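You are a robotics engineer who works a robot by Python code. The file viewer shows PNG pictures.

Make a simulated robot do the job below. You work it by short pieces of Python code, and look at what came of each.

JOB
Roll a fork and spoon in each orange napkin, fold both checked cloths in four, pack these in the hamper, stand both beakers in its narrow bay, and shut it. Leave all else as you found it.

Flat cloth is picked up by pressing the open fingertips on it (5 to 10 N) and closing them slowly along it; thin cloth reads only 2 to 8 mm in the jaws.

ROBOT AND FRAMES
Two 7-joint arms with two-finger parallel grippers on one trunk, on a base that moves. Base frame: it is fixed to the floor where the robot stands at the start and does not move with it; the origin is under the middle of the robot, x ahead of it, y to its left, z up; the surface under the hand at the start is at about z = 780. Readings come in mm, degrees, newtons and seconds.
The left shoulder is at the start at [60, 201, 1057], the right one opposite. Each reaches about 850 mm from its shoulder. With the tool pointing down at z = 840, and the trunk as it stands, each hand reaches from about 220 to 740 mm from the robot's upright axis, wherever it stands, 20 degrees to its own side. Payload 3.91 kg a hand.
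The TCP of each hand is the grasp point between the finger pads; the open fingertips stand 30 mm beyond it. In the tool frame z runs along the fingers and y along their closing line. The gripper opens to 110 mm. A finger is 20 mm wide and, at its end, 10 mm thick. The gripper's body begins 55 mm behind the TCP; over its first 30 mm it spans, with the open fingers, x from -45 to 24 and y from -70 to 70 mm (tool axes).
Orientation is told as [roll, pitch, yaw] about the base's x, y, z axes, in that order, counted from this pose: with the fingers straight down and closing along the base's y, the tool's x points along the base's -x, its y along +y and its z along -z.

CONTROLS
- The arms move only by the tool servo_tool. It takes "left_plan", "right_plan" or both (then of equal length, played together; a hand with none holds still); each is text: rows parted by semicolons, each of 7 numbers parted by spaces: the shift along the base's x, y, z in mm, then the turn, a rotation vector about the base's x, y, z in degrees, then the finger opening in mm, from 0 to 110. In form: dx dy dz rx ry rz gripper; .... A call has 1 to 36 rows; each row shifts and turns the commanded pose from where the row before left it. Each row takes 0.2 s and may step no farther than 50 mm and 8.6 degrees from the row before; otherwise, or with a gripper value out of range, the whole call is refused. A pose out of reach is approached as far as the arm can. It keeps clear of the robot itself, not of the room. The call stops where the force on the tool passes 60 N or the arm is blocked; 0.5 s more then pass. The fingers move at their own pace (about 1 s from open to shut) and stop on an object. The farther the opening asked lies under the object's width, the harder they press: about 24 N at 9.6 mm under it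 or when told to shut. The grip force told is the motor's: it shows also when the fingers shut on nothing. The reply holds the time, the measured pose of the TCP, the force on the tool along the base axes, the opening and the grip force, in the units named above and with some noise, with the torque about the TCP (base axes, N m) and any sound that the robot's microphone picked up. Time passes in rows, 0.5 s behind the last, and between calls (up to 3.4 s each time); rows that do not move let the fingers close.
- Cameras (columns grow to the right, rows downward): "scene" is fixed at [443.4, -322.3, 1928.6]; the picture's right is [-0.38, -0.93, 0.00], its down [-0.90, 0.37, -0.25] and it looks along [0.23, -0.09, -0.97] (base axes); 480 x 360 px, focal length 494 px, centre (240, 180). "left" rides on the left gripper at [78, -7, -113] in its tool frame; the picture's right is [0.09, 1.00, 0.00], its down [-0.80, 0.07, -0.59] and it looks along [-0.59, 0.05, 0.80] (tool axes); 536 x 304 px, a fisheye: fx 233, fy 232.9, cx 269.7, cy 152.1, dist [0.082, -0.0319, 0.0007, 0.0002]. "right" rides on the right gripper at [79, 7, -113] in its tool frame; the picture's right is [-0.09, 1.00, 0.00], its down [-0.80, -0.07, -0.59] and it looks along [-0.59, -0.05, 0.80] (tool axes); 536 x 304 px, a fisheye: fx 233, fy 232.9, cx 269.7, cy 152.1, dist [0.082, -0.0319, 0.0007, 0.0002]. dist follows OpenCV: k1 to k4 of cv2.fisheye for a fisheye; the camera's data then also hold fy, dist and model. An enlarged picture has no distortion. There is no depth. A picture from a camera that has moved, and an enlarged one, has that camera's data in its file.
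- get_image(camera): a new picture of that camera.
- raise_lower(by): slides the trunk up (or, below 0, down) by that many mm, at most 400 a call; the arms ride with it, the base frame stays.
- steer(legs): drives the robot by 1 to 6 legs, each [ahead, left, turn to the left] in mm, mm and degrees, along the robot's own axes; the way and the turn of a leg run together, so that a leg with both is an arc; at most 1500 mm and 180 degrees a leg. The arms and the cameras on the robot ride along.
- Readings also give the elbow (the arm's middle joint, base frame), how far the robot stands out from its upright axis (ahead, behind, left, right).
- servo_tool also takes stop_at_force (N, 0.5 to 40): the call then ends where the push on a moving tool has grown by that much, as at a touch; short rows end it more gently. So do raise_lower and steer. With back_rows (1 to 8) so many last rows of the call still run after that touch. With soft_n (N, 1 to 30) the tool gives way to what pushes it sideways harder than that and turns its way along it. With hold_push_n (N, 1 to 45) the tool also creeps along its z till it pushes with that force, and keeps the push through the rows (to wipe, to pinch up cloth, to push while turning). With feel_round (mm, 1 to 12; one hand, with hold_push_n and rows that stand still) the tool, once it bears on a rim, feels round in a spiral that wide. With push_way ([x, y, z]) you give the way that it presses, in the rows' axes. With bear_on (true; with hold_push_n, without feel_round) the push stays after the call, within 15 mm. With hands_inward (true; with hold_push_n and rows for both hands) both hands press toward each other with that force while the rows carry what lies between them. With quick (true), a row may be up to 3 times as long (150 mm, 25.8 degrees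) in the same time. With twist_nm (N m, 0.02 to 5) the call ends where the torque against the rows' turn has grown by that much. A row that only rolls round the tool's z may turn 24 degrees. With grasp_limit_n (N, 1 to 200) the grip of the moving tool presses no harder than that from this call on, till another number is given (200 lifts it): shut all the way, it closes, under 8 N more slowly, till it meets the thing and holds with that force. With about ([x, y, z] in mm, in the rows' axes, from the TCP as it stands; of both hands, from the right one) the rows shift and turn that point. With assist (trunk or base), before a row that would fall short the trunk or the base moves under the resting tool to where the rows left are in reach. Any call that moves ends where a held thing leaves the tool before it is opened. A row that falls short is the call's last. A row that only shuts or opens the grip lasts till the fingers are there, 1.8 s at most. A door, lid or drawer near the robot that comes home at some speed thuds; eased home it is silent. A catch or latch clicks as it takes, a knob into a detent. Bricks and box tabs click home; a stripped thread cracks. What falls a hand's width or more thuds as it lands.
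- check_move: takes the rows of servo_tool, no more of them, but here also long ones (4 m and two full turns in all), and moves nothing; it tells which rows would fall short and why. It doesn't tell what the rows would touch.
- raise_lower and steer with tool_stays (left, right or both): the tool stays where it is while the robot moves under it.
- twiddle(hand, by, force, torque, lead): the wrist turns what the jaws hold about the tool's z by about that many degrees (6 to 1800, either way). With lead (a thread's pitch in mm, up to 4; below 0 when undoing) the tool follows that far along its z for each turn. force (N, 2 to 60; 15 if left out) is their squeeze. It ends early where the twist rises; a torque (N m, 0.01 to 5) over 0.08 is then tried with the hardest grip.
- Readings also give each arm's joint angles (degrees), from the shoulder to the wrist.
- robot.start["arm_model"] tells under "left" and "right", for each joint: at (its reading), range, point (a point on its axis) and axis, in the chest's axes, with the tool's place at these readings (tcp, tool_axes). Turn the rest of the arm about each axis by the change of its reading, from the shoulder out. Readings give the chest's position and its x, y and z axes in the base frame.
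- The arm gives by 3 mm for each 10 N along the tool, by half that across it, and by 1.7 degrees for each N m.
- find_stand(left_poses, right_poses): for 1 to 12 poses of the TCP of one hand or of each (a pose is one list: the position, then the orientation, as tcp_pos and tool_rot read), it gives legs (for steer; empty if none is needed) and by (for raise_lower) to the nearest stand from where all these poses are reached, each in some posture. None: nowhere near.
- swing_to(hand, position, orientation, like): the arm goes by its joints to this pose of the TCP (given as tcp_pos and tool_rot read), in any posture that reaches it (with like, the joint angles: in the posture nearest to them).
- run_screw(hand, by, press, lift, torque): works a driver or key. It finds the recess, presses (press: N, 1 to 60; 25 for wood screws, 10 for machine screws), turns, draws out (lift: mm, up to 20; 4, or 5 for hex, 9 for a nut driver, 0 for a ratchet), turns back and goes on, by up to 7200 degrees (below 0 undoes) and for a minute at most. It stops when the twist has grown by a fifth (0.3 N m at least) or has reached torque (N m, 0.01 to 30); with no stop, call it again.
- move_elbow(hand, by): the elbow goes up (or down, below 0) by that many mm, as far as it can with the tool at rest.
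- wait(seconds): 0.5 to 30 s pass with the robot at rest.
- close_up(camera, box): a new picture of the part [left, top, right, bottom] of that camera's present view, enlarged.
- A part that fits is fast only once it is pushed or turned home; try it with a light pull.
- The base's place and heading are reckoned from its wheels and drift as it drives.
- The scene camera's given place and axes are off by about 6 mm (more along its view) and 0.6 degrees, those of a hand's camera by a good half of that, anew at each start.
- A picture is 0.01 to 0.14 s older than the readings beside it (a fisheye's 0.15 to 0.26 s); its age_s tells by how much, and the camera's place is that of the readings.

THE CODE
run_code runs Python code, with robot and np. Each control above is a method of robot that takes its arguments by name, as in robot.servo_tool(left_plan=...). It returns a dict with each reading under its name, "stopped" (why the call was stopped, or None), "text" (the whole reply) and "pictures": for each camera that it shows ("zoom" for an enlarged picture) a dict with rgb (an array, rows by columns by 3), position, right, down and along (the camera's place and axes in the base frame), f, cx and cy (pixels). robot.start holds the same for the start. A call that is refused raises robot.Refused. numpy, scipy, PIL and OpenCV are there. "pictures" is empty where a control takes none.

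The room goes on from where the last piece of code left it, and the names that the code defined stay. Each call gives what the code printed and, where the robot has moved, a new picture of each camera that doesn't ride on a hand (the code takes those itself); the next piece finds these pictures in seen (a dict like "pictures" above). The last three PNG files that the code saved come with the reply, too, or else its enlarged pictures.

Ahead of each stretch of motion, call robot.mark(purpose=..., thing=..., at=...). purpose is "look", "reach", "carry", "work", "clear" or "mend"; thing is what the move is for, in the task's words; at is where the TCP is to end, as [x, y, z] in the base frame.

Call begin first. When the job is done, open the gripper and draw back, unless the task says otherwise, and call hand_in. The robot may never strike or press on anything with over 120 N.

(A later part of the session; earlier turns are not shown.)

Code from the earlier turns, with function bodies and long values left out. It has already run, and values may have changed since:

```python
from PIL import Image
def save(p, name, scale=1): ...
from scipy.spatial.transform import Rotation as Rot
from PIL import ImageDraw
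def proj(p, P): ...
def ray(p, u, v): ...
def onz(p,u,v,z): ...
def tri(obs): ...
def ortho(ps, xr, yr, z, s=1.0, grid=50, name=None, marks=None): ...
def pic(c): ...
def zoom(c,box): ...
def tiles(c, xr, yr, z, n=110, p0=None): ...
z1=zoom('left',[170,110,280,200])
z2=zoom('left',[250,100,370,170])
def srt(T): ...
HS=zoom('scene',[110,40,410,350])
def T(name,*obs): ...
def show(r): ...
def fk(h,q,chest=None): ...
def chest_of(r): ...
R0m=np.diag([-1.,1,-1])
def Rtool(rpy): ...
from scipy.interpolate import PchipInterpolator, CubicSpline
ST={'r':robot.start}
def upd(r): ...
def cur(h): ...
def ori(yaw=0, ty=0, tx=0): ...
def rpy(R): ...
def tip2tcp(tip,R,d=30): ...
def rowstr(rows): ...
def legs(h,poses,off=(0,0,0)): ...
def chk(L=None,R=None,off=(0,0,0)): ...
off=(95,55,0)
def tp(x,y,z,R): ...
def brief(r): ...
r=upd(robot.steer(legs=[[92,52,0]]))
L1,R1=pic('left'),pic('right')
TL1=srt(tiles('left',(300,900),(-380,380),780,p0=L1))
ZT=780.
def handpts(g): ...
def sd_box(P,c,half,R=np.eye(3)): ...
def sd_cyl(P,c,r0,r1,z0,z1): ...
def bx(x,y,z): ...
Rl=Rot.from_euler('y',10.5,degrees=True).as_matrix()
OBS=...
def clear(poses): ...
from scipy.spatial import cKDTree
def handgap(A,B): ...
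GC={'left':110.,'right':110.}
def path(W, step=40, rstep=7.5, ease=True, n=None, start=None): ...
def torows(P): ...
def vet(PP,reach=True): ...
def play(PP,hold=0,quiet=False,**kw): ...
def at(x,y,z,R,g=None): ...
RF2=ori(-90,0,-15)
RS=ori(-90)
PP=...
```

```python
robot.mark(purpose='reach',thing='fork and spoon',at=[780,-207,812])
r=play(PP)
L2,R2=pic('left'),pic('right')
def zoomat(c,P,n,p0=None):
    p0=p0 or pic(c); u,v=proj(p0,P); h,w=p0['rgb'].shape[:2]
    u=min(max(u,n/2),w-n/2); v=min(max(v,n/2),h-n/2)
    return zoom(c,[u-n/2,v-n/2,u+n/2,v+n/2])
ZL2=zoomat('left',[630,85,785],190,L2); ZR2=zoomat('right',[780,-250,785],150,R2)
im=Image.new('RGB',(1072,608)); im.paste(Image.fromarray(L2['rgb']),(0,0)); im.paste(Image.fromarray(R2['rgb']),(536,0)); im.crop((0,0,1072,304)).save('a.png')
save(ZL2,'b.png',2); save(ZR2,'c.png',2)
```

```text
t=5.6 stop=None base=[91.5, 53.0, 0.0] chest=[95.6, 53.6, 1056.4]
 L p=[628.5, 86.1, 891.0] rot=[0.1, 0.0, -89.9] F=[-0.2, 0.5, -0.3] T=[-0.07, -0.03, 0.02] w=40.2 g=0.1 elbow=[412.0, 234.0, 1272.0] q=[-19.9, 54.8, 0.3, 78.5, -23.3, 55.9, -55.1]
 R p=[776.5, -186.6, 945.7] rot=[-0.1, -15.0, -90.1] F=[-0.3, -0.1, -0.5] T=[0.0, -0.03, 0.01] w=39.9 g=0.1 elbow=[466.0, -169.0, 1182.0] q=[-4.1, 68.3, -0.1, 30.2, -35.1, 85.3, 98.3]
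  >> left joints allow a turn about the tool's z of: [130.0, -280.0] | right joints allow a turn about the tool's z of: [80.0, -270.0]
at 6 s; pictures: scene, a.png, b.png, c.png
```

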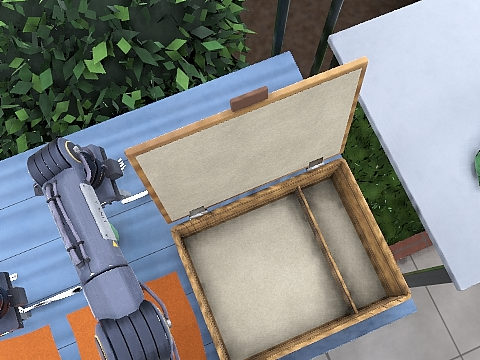

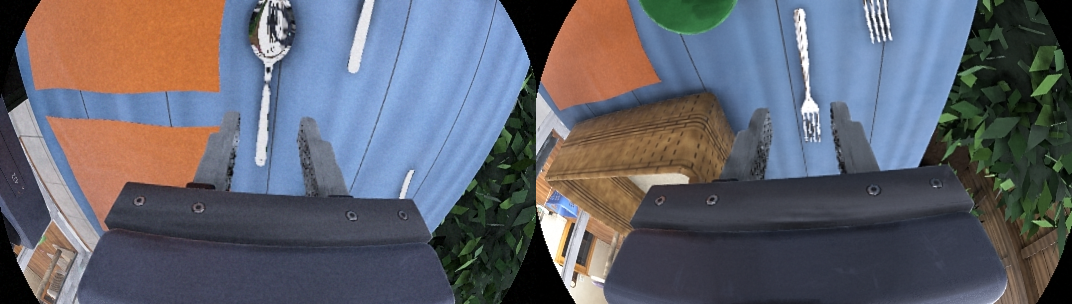

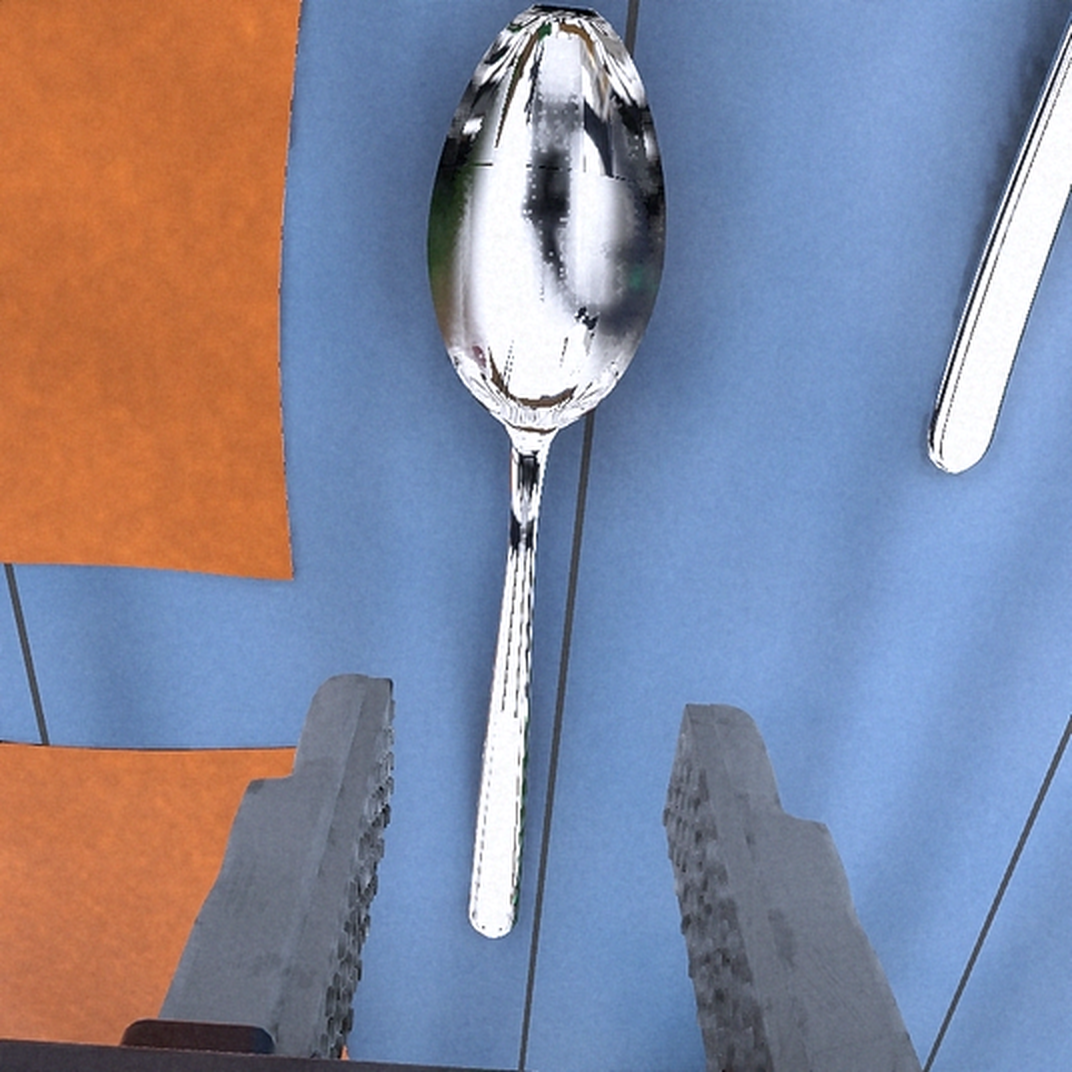

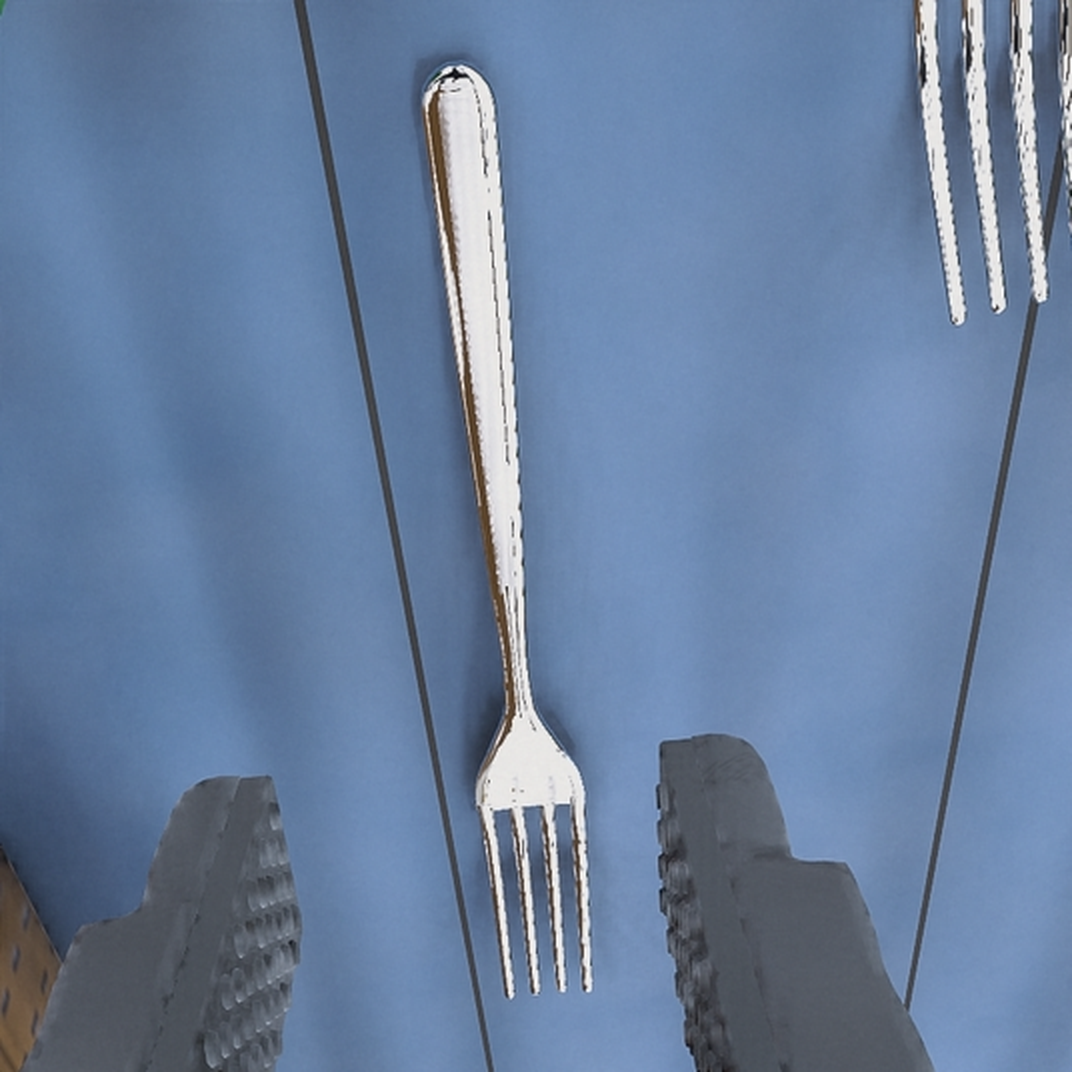

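```python
def pz(p,u,v,z,s=2): return onz(p,u/s,v/s,z)
print('spoon end',pz(ZL2,492,938,783),'neck',pz(ZL2,528,470,790),'mid',pz(ZL2,509,700,790),'tip',pz(ZL2,563,5,792),'bowl w',pz(ZL2,428,240,790),pz(ZL2,666,225,790))
print('napB corner',pz(ZL2,294,580,781),'spoon2 end',pz(ZL2,955,474,783))
print('fork end',pz(ZR2,457,64,783),'mid',pz(ZR2,487,400,788),'neck',pz(ZR2,518,690,788),'tip',pz(ZR2,549,996,795), 'w',pz(ZR2,476,795,784),pz(ZR2,585,795,784))
T('spoon neck',(ZL2,530,440),(z2,467,441))
T('spoon end',(ZL2,492,938),(z2,104,398))
T('spoon2 end',(ZL2,955,474),(z2,417,611))
T('napB corner',(ZL2,294,580),(z2,381,292))
T('fork2 end',(ZR2,457,64),(z1,475,527))
T('fork1 tine',(ZR2,958,324),(z1,372,712))
for h,Z in (('left',ZL2),('right',ZR2)):
    p,R,g=cur(h)
    print(h,[ (2*proj(Z,p+R@np.array([x,s*g/2,30]))).round() for s in (-1,1) for x in (10,-10)])
# spoon arch from the side views
for u,v in [(200,403),(300,421),(380,435),(440,440)]:
    d=ray(z2,u/2,v/2); t=(631.5-z2['position'][0])/d[0]; print(z2['position']+t*d)
```

```text
spoon end [627.5 -19.9 783. ] neck [626.4 102.3 790. ] mid [626.5  53.2 790. ] tip [625.7 172.  792. ] bowl w [606.2 138.8 790. ] [646.1 144.7 790. ]
napB corner [579.5  72.6 781. ] spoon2 end [710.4 107.  783. ]
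fork end [ 775.6 -156.7  783. ] mid [ 775.3 -206.1  788. ] neck [ 775.8 -268.4  788. ] tip [ 776.3 -358.7  795. ] w [ 763.8 -299.5  784. ] [ 788.6 -302.2  784. ]
spoon neck [626.8 109.7 800.3] [1.1 1.1]
spoon end [628.3 -18.2 786. ] [1.1 1.1]
spoon2 end [710.8 106.8 783.6] [0.6 0.6]
napB corner [580.7  73.5 784.9] [0.9 0.9]
fork2 end [ 776.2 -159.2  789.5] [4.3 4.3]
fork1 tine [ 853.1 -198.1  804.6] [5. 5.]
left [array([396., 654.]), array([394., 775.]), array([678., 677.]), array([656., 795.])]
right [array([314., 798.]), array([342., 952.]), array([679., 769.]), array([681., 926.])]
[631.5  15.6 780.3]
[631.5  51.2 788. ]
[631.5  79.3 793.8]
[631.5 100.7 794.1]
at 6 s; pictures: none, as the robot has not moved
```

```python
for tx,y in ((-8,-215),(-8,-225),(-10,-220),(-5,-215),(-12,-225)):
    RF2=ori(-90,0,tx)
    PP=path({'left':[at(627.5,72,820,RS,34),at(627.5,70,784,RS,34)],'right':[at(779,y+5,850,RF2,34),at(779,y,790,RF2,34)]},step=35)
    print(tx,y); vet(PP)
```

```text
-8 -215
left 5 rows; clearance {}
right 5 rows; clearance {'lid': (21, 3), 'green': (20, 5)}
hand gap 111
every row is in reach
-8 -225
left 5 rows; clearance {}
right 5 rows; clearance {'lid': (14, 3), 'green': (20, 5)}
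hand gap 111
every row is in reach
-10 -220
left 5 rows; clearance {}
right 5 rows; clearance {'lid': (20, 3), 'green': (16, 5)}
hand gap 111
every row is in reach
-5 -215
left 5 rows; clearance {}
right 5 rows; clearance {'lid': (16, 3), 'green': (26, 5)}
hand gap 111
every row is in reach
-12 -225
left 5 rows; clearance {}
right 5 rows; clearance {'lid': (19, 3), 'green': (11, 5)}
hand gap 111
every row is in reach
at 6 s; pictures: scene
```

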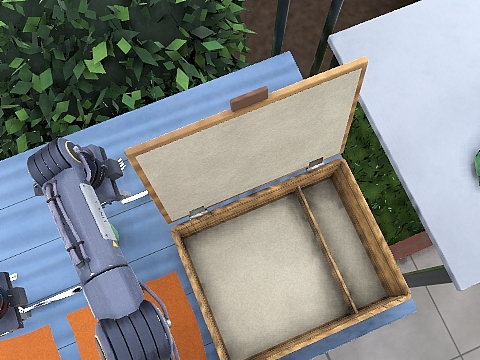

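```python
Z=zoom('scene',[10,120,170,240]); 
im=Image.fromarray(Z['rgb']).resize((1200,900),Image.LANCZOS); d=ImageDraw.Draw(im)
p,R,g=cur('right'); f,b=handpts(g)
for q in proj(Z,p+b@R.T+np.array([-14,12,0]))*2.5: d.point(tuple(q),fill=(255,0,0))
im.save('a.png')
# beaker from the right camera
Zb=zoom('right',[60,0,230,60]); save(Zb,'b.png',2); print(Zb['f'],Zb['cx'],Zb['cy'])
```

```text
428.2 612.5 579.1
at 6 s; pictures: a.png, b.png
```

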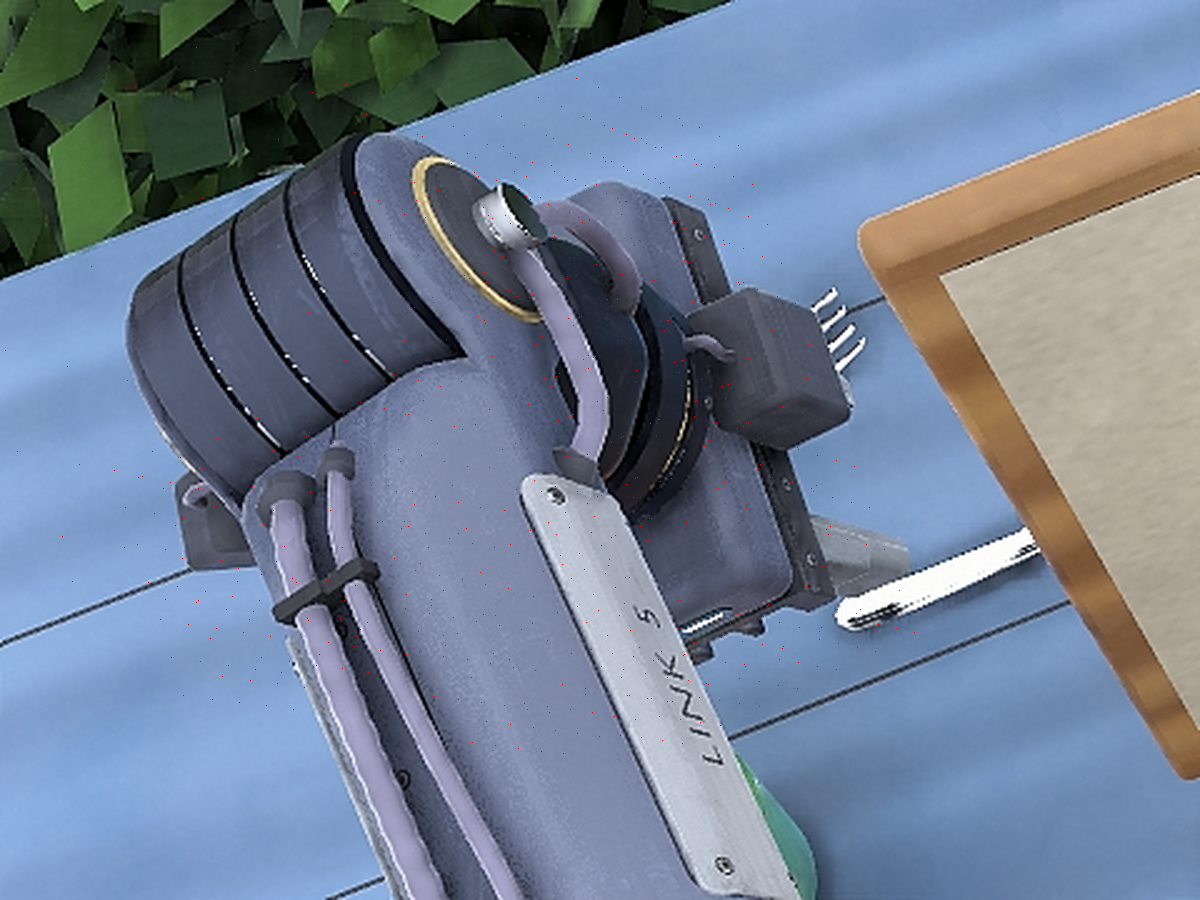

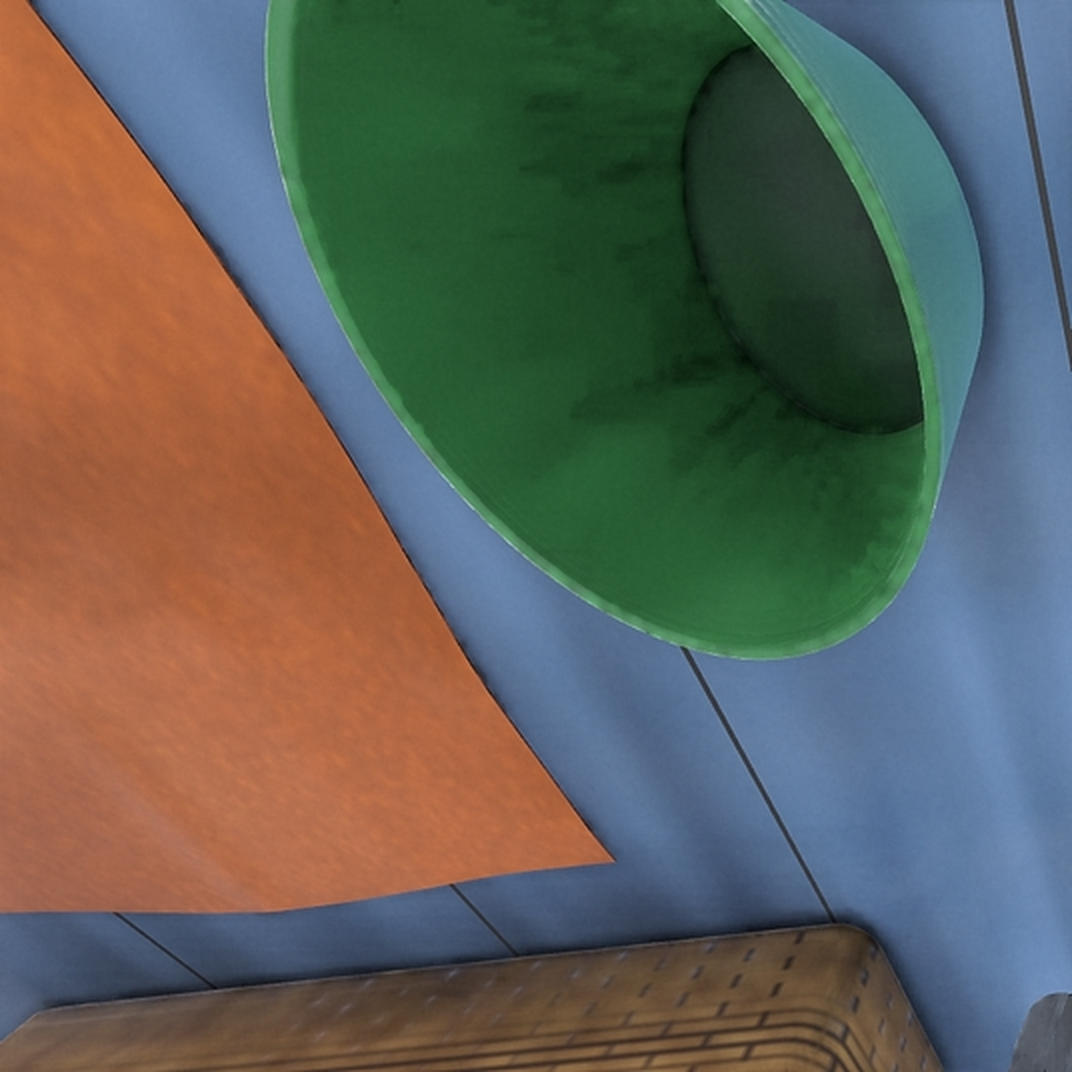

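```python
RF2=ori(-90,0,-8)
PP=path({'left':[at(627.5,72,820,RS,34),at(627.5,70,784,RS,34)],'right':[at(779,-208,850,RF2,34),at(779,-215,790,RF2,34)]},step=35)
r=play(PP)
r=upd(robot.servo_tool(right_plan='0 0 -4 0 0 0 34; 0 0 -3 0 0 0 34; 0 0 -3 0 0 0 34; 0 0 -3 0 0 0 34; 0 0 0.8 0 0 0 34',stop_at_force=3,back_rows=1)); brief(r)
L3,R3=pic('left'),pic('right')
def pair(a,b,name,s=1.0):
    im=Image.new('RGB',(a['rgb'].shape[1]+b['rgb'].shape[1],max(a['rgb'].shape[0],b['rgb'].shape[0])))
    im.paste(Image.fromarray(a['rgb']),(0,0)); im.paste(Image.fromarray(b['rgb']),(a['rgb'].shape[1],0))
    if s!=1: im=im.resize((int(im.width*s),int(im.height*s)),Image.LANCZOS)
    im.save(name)
ZL3=zoom('left',[170,0,370,200]); ZR3=zoom('right',[170,0,370,200]); pair(ZL3,ZR3,'a.png',1.3)
```

```text
t=7.0 stop=None base=[91.5, 53.0, 0.0] chest=[95.8, 53.4, 1056.4]
 L p=[627.6, 70.8, 812.9] rot=[0.0, 0.1, -89.9] F=[0.1, -0.1, 0.0] T=[0.01, 0.02, 0.01] w=34.2 g=0.1 elbow=[440.0, 211.0, 1229.0] q=[-19.4, 64.3, -1.0, 77.3, -24.9, 47.8, -52.6]
 R p=[778.7, -210.6, 818.8] rot=[-0.2, -8.2, -89.7] F=[0.1, 0.1, -0.2] T=[-0.02, 0.02, 0.0] w=34.2 g=0.1 elbow=[480.0, -197.0, 1122.0] q=[4.3, 76.6, 1.4, 31.6, -31.2, 72.4, 95.6]
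  >> left joints allow a turn about the tool's z of: [140.0, -270.0] | right joints allow a turn about the tool's z of: [80.0, -270.0]
t=8.4 stop=stopped in row 5 (right hand): the force on the tool changed by as much as was asked; the commanded pose now lies on the row's line, as far along as the tool got base=[91.5, 53.0, 0.0] chest=[95.7, 53.4, 1056.3]
 L p=[627.7, 70.5, 813.2] rot=[0.0, 0.0, -89.9] F=[0.6, 0.0, 0.3] T=[0.0, 0.08, 0.01] w=34.2 g=0.1 elbow=[440.0, 211.0, 1229.0] q=[-19.4, 64.3, -0.9, 77.2, -24.8, 47.8, -52.7]
 R p=[779.1, -210.2, 811.2] rot=[-0.2, -8.3, -89.8] F=[0.3, -0.4, 0.8] T=[-0.02, 0.0, -0.01] w=34.2 g=0.1 elbow=[482.0, -196.0, 1117.0] q=[4.4, 77.5, 1.2, 31.1, -31.2, 71.9, 95.7]
  >> right joints allow a turn about the tool's z of: [80.0, -270.0] | stopped in row 5 (right hand): the force on the tool changed by as much as was asked; the commanded pose now lies on the row's line, as far along as the tool got
at 8 s; pictures: scene, a.png
```

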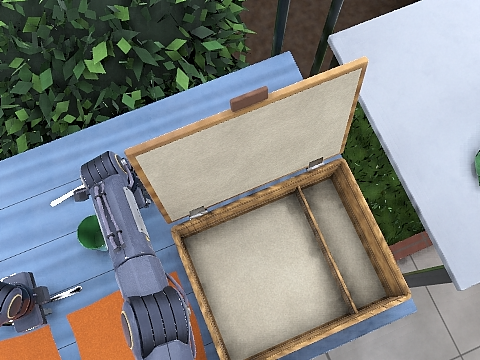

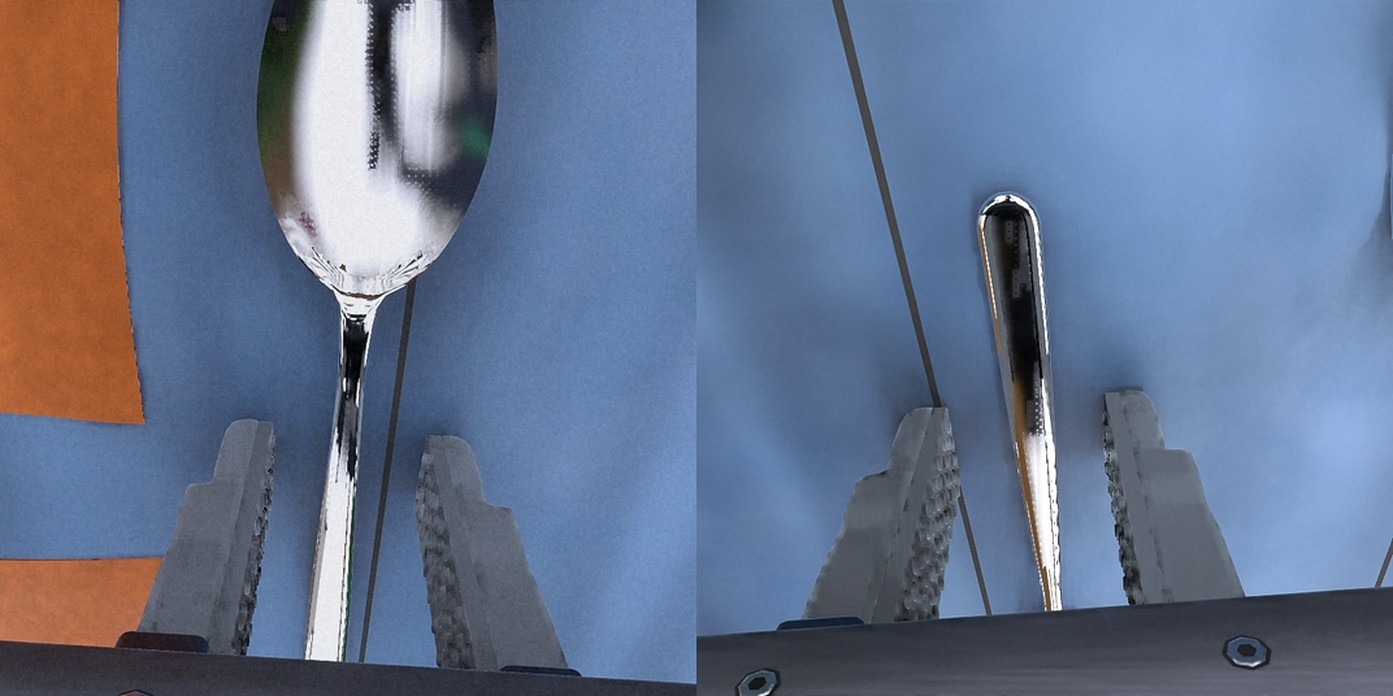

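```python
def grip(n=1,quiet=False,**kw):
    g={h:kw.pop(h) for h in ('left','right') if h in kw}
    r=upd(robot.servo_tool(**{h+'_plan':rowstr([[0]*6+[v]]*n) for h,v in g.items()},**kw))
    GC.update(g)
    if not quiet: brief(r)
    return r
GC['right']=34
r=grip(2,left=0,right=0)
ZL4=zoom('left',[170,0,370,200]); ZR4=zoom('right',[170,0,370,200]); pair(ZL4,ZR4,'a.png',1.3)
PPc=path({'left':[at(627,72,815,RS),at(610,110,850,RS),at(570,165,860,RS),at(520,192,850,RS),at(490,197.5,815,RS),at(488,197.5,786,RS)],
         'right':[at(779,-208,860,RF2),at(776,-160,915,RF2),at(725,-75,925,RF2),at(560,-54,885,RF2),at(472,-54,825,RF2),at(467,-54,785.5,RF2)]},step=35)
vet(PPc)
fk2=np.array([[0,y,z] for y,z in ((57,0),(0,5),(-90,0),(-141,15))])
for i,(p,R,g) in enumerate(PPc['right']):
    tip=p+30*R[:,2]; Q=tip+np.linspace(fk2[0],fk2[-1],20); print(i,tip,{k:round(o(Q).min()) for k,o in OBS.items() if o(Q).min()<40})
```

```text
t=9.6 stop=None base=[91.5, 53.0, 0.0] chest=[95.8, 53.4, 1056.4]
 L p=[627.7, 70.4, 813.6] rot=[-0.1, 0.1, -89.9] F=[0.6, 0.0, 0.3] T=[0.01, 0.07, 0.01] w=7.2 g=24.1 elbow=[440.0, 211.0, 1229.0] q=[-19.4, 64.3, -0.9, 77.2, -24.8, 48.0, -52.7]
 R p=[779.6, -210.2, 811.2] rot=[-0.2, -8.2, -89.8] F=[0.1, 0.3, 0.0] T=[-0.02, -0.01, 0.0] w=9.0 g=23.8 elbow=[482.0, -196.0, 1116.0] q=[4.4, 77.7, 1.3, 30.7, -31.1, 72.1, 95.5]
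  >> left joints allow a turn about the tool's z of: [140.0, -270.0] | right joints allow a turn about the tool's z of: [80.0, -270.0]
left 18 rows; clearance {}
right 18 rows; clearance {'lid': (22, 2), 'green': (11, 0)}
hand gap 66
every row is in reach
0 [ 779.5 -214.5  781.5] {'table': 2}
1 [ 779.5 -214.1  800.2] {'table': 20}
2 [ 779.3 -211.6  834.2] {}
3 [ 778.9 -205.8  867.7] {}
4 [ 777.9 -187.3  896. ] {'green': 35}
5 [ 776.  -159.7  915.1] {}
6 [ 766.  -127.7  920.4] {}
7 [749.5 -98.1 923.5] {}
8 [725.2 -75.1 925. ] {}
9 [692.4 -66.5 921.8] {}
10 [659.5 -61.1 915.2] {}
11 [626.7 -57.4 906.8] {}
12 [594.1 -55.  897. ] {}
13 [562.  -54.  885.8] {}
14 [530.6 -54.  872.7] {}
15 [500.6 -54.  856.6] {}
16 [475.8 -54.  833.6] {}
17 [467.8 -54.  800.8] {'table': 21}
18 [467.  -54.  785.5] {'table': 6}
at 10 s; pictures: scene, a.png
```

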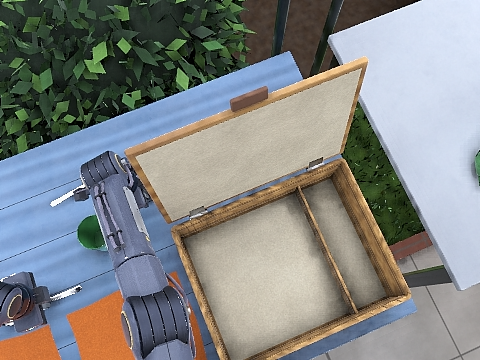

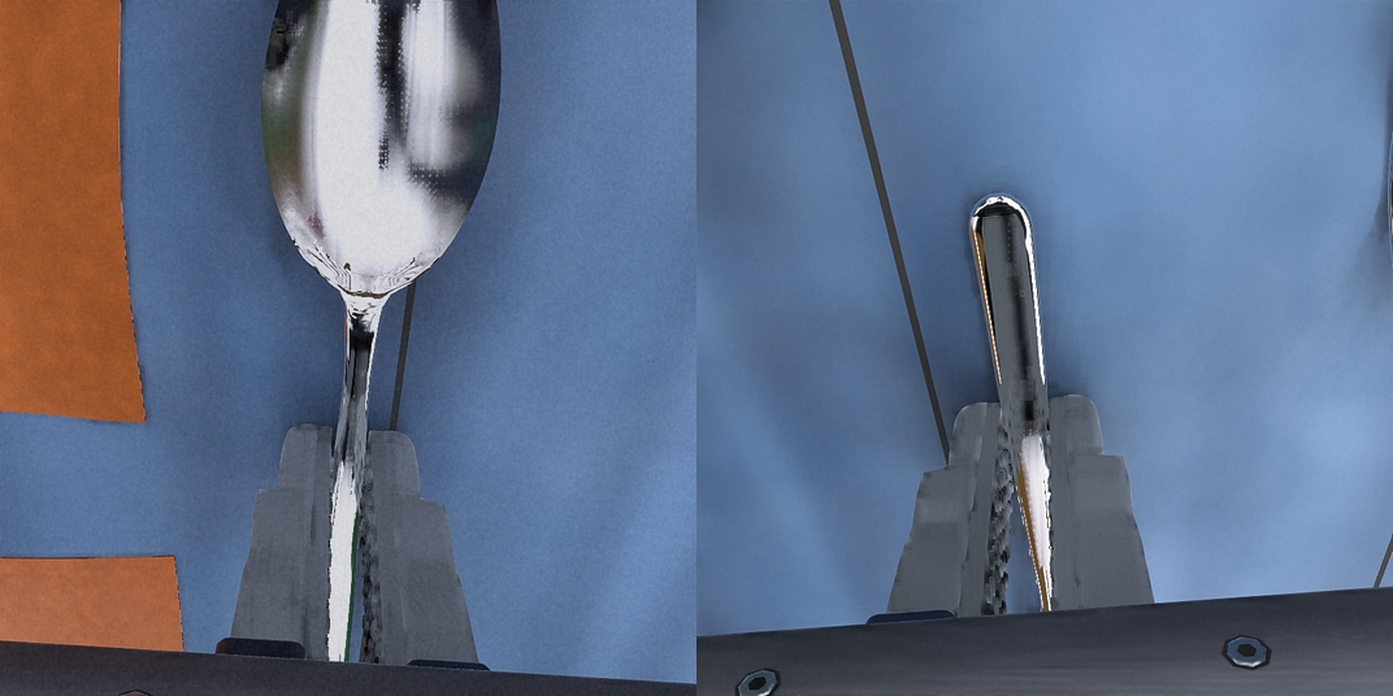

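```python
robot.mark(purpose='carry',thing='fork and spoon',at=[467,-50,815])
PPc=path({'left':[at(627,72,815,RS),at(610,110,850,RS),at(570,165,860,RS),at(520,192,850,RS),at(489,197.5,812,RS)],
         'right':[at(779,-208,860,RF2),at(776,-160,915,RF2),at(725,-75,925,RF2),at(560,-54,885,RF2),at(468,-54,815,RF2)]},step=35)
r=play(PPc)
L5,R5=pic('left'),pic('right'); pair(L5,R5,'a.png',1.4)
def wide(c): return zoom(c,[95,0,445,200])
WL5,WR5=wide('left'),wide('right'); print(WL5['f'],WL5['cx'],WL5['cy'])
pair(WL5,WR5,'b.png',1.4)
```

```text
t=14.1 stop=None base=[91.5, 53.0, 0.0] chest=[94.7, 54.2, 1056.6]
 L p=[489.0, 198.2, 841.8] rot=[-0.1, 0.0, -89.9] F=[0.2, 0.3, -0.1] T=[-0.07, 0.01, 0.01] w=7.2 g=24.1 elbow=[364.0, 294.0, 1318.0] q=[-14.1, 40.1, -6.6, 117.2, -32.4, 30.1, -51.8]
 R p=[467.2, -50.2, 844.9] rot=[0.0, -7.9, -90.0] F=[0.1, -0.2, -0.8] T=[0.05, 0.01, 0.0] w=9.0 g=24.4 elbow=[365.0, -142.0, 1319.0] q=[-24.1, 43.6, -4.8, 117.7, -40.9, 36.3, 147.4]
  >> left joints allow a turn about the tool's z of: [150.0, -310.0] | right joints allow a turn about the tool's z of: [110.0, -340.0]
254.4 267.1 353.1
at 14 s; pictures: scene, a.png, b.png
```

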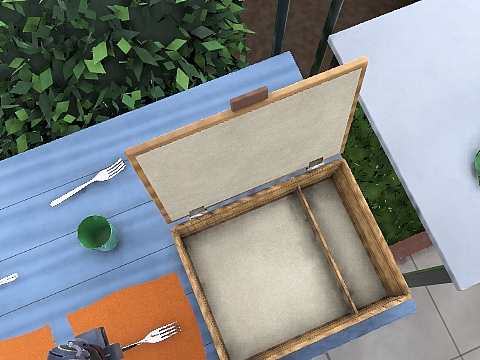

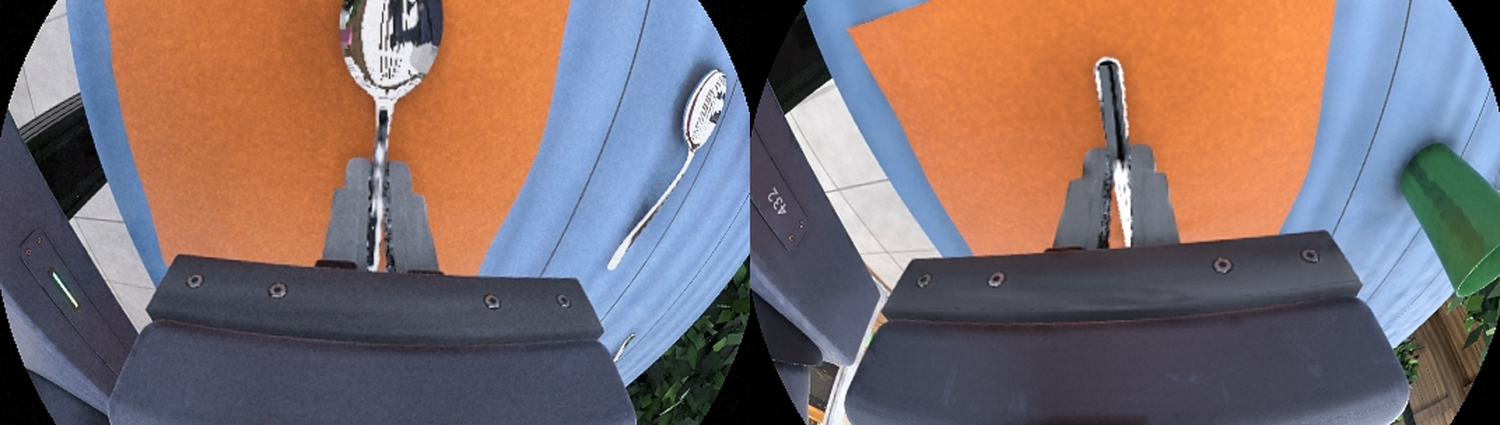

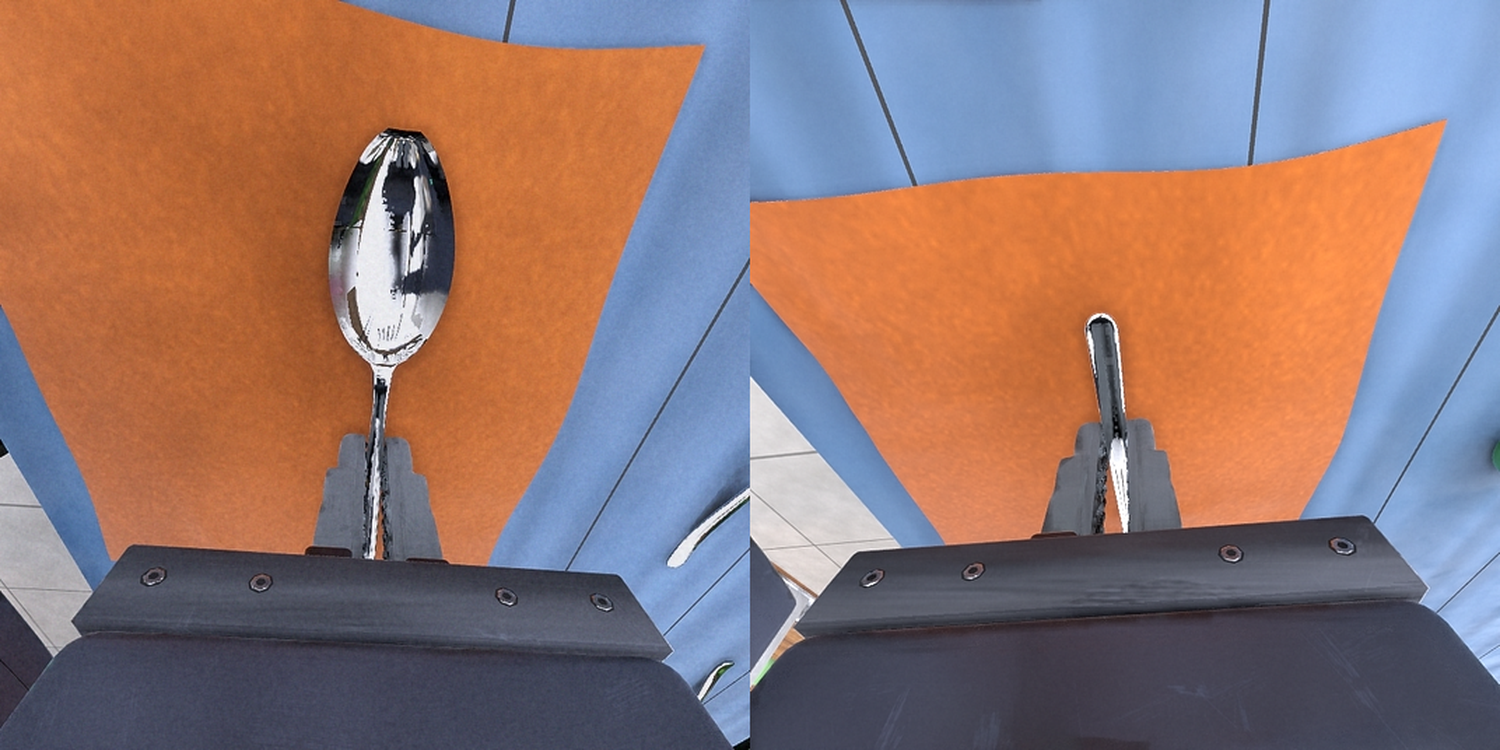

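```python
print('fork1 tines',[pz(ZR2,u,v,795) for u,v in [(958,324),(998,312),(1041,300)]])
print('fork1 end',pz(z1,893,676,783),'neck',pz(z1,590,706,789),'mid',pz(z1,750,688,787), 'tine',pz(z1,372,712,795))
print('green rim from R2',[pz(Zb,u,v,880) for u,v in [(265,50),(440,470),(760,660),(945,400),(760,0)]])
def fitcirc(P):
    P=np.array(P)[:,:2]; A=np.c_[2*P,np.ones(len(P))]; s=np.linalg.lstsq(A,(P**2).sum(1),rcond=None)[0]; return s[:2],round(np.sqrt(s[2]+s[0]**2+s[1]**2),1)
for zz in (870,880,890):
    print(zz,fitcirc([pz(Zb,u,v,zz) for u,v in [(265,50),(440,470),(760,660),(945,400),(760,0)]]),fitcirc([pz(z1,u,v,zz) for u,v in [(484,545),(722,565),(590,465),(612,653)]]),fitcirc([pz(HS,u,v,zz) for u,v in [(56,445),(136,448),(95,406),(97,489)]]))
def orif(yaw,fw,side):
    # tilt in the piece's own axes, then yaw
    return Rot.from_euler('z',yaw+90,degrees=True).as_matrix()@ori(-90,fw,side)
for y in (-35,-45,-55):
  for fw in (14,17):
    for sd in (0,-8,-14):
        x=838+0.156*(-8-y); Rr=orif(-81,fw,sd); P=at(x,y,784,Rr,26)
        w=P[0]-205*Rr[:,2]
        print(y,fw,sd,clear([P]),round(np.linalg.norm(w-np.array([155,-147,1056]))))
```

```text
fork1 tines [array([ 854. , -197.5,  795. ]), array([ 860.2, -196.1,  795. ]), array([ 866.9, -194.9,  795. ])]
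fork1 end [840.9  -9.1 783. ] neck [ 860.8 -124.1  789. ] mid [848.1 -63.3 787. ] tine [ 865.5 -205.9  795. ]
green rim from R2 [array([683.2, -69.7, 880. ]), array([ 673. , -105.5,  880. ]), array([ 705.1, -133.7,  880. ]), array([ 746.7, -104.7,  880. ]), array([738.2, -71.3, 880. ])]
870 (array([705. , -97.3]), np.float64(40.2)) (array([ 725.7, -105.8]), np.float64(37.6)) (array([702.9, -90.9]), np.float64(38.0))
880 (array([709.8, -96.3]), np.float64(37.8)) (array([ 717.8, -104.3]), np.float64(36.9)) (array([700.5, -93.1]), np.float64(37.6))
890 (array([714.6, -95.3]), np.float64(35.3)) (array([ 709.8, -102.8]), np.float64(36.2)) (array([698. , -95.3]), np.float64(37.3))
-35 14 0 {'green': (4, 0)} 641
-35 14 -8 {'green': (8, 0)} 642
-35 14 -14 {'green': (12, 0)} 644
-35 17 0 {'green': (-1, 0)} 629
-35 17 -8 {'green': (2, 0)} 630
-35 17 -14 {'green': (7, 0)} 632
-45 14 0 {'green': (4, 0)} 641
-45 14 -8 {'green': (6, 0)} 642
-45 14 -14 {'green': (8, 0)} 643
-45 17 0 {'green': (-1, 0)} 629
-45 17 -8 {'green': (-1, 0)} 630
-45 17 -14 {'green': (2, 0)} 632
-55 14 0 {'green': (4, 0)} 641
-55 14 -8 {'green': (5, 0)} 641
-55 14 -14 {'green': (6, 0)} 643
-55 17 0 {'green': (0, 0)} 630
-55 17 -8 {'green': (-1, 0)} 630
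-55 17 -14 {'green': (2, 0)} 631
at 14 s; pictures: none, as the robot has not moved
```

```python
def _box(x,y,z,n=10):
    gs=[np.linspace(a,b,max(2,int(abs(b-a)/n)+2)) for a,b in (x,y,z)]
    G=np.stack(np.meshgrid(*gs,indexing='ij'),-1).reshape(-1,3)
    on=np.zeros(len(G),bool)
    for i,(a,b) in enumerate((x,y,z)): on|=np.isclose(G[:,i],a)|np.isclose(G[:,i],b)
    return G[on]
def handpts(g):
    f=np.vstack([_box((-10,10),(s*g/2,s*(g/2+10)),(10,30)) for s in (1,-1)]+[_box((-11,11),(s*g/2,s*(g/2+15)),(-55,10)) for s in (1,-1)])
    hw=max(65,g/2+15)
    th=np.linspace(0,2*np.pi,16,endpoint=False)
    b=np.vstack([_box((-25,25),(-hw,hw),(-110,-55)),_box((-46,-24),(-19,19),(-108,-60)),_box((25,98),(-26,26),(-138,-98)),
       [[42*np.cos(t),42*np.sin(t),z] for t in th for z in np.arange(-110,-160,-15)],[[60*np.cos(t),60*np.sin(t),z] for t in th for z in np.arange(-165,-255,-20)]])
    return f,b
OBS['green']=lambda P: sd_cyl(P,(713,-100),28,38,780,882)
for y in (-35,-45,-55):
  for fw in (13,15):
    for sd in (0,-6,-10):
        x=838+0.156*(-8-y); Rr=orif(-81,fw,sd); P=at(x,y,784,Rr,26)
        w=P[0]-205*Rr[:,2]
        print(y,fw,sd,clear([P]),round(np.linalg.norm(w-np.array([155,-147,1056]))))
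ortho([L5,WL5],(400,620),(60,350),781,3,grid=20,name='a.png'); ortho([R5,WR5],(400,620),(-240,60),781,3,grid=20,name='b.png')
```

```text
-35 13 0 {'green': (14, 0)} 645
-35 13 -6 {'green': (19, 0)} 645
-35 13 -10 {'green': (23, 0)} 647
-35 15 0 {'green': (10, 0)} 637
-35 15 -6 {'green': (15, 0)} 638
-35 15 -10 {'green': (20, 0)} 639
-45 13 0 {'green': (12, 0)} 645
-45 13 -6 {'green': (15, 0)} 645
-45 13 -10 {'green': (17, 0)} 646
-45 15 0 {'green': (7, 0)} 637
-45 15 -6 {'green': (11, 0)} 637
-45 15 -10 {'green': (14, 0)} 638
-55 13 0 {'green': (11, 0)} 645
-55 13 -6 {'green': (12, 0)} 645
-55 13 -10 {'green': (14, 0)} 645
-55 15 0 {'green': (6, 0)} 637
-55 15 -6 {'green': (8, 0)} 637
-55 15 -10 {'green': (10, 0)} 638
at 14 s; pictures: a.png, b.png
```

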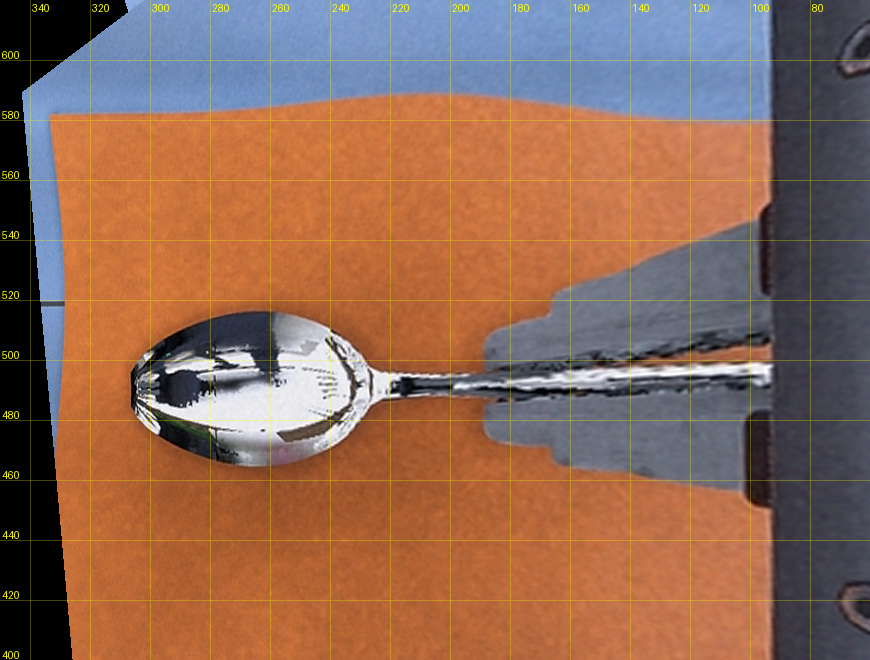

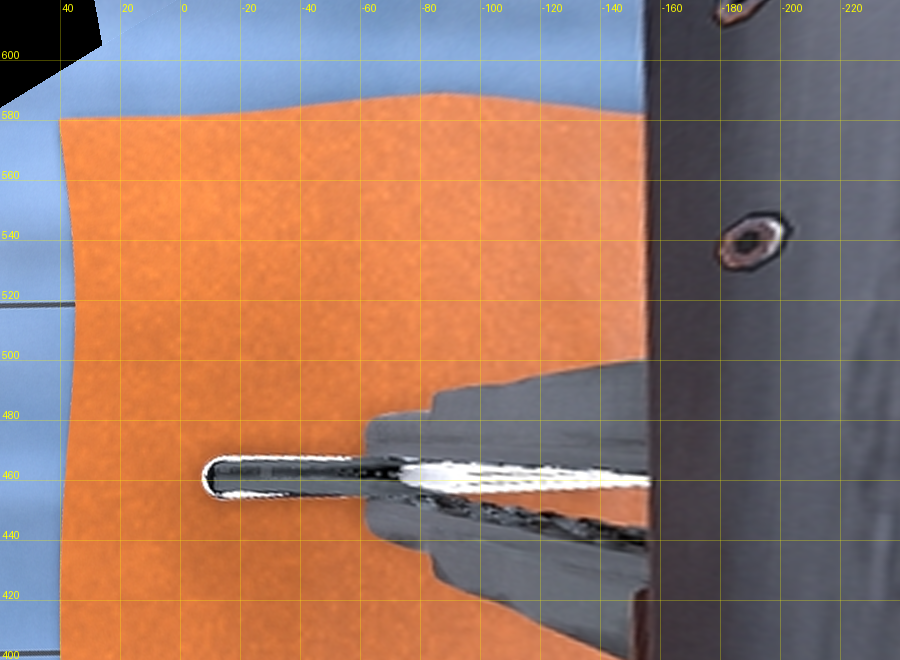

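```python
print('brick near edge',pz(HS,795,515,0),pz(HS,880,475,0),pz(HS,795,515,50))
ZcL=zoom('left',[10,60,140,260]); ZcR=zoom('right',[10,60,140,290]); pair(ZcL,ZcR,'a.png',1.4)
for Z in (ZcL,ZcR): print(Z['f'],Z['cx'],Z['cy'])
def drawline(Z,pts,im,s,off=0,col=(255,0,0)):
    d=ImageDraw.Draw(im); uv=proj(Z,pts)*s+np.array([off,0]); d.line([tuple(q) for q in uv],fill=col,width=1)
im=Image.new('RGB',(2144,608))
for i,Z in enumerate((L5,R5)):
    im.paste(Image.fromarray(Z['rgb']).resize((1072,608),Image.LANCZOS),(1072*i,0))
    ys=np.linspace(-230,230,40); xs=178-53*(ys/230)**2
    for zz,col in ((880,(0,255,0)),(800,(255,0,0)),(780,(255,255,0))):
        drawline(Z,np.c_[xs+94,ys+54,np.full(40,zz)],im,2,1072*i,col)
o=Image.new('RGB',(800,608)); o.paste(im.crop((0,0,400,608)),(0,0)); o.paste(im.crop((1072,0,1472,608)),(400,0)); o.resize((1200,912)).save('b.png')
```

```text
brick near edge [ 366.6 -940.4    0. ] [  371.9 -1102.2     0. ] [ 368.6 -924.4   50. ]
125.0 267.8 267.8
125.0 267.8 267.8
at 14 s; pictures: a.png, b.png
```

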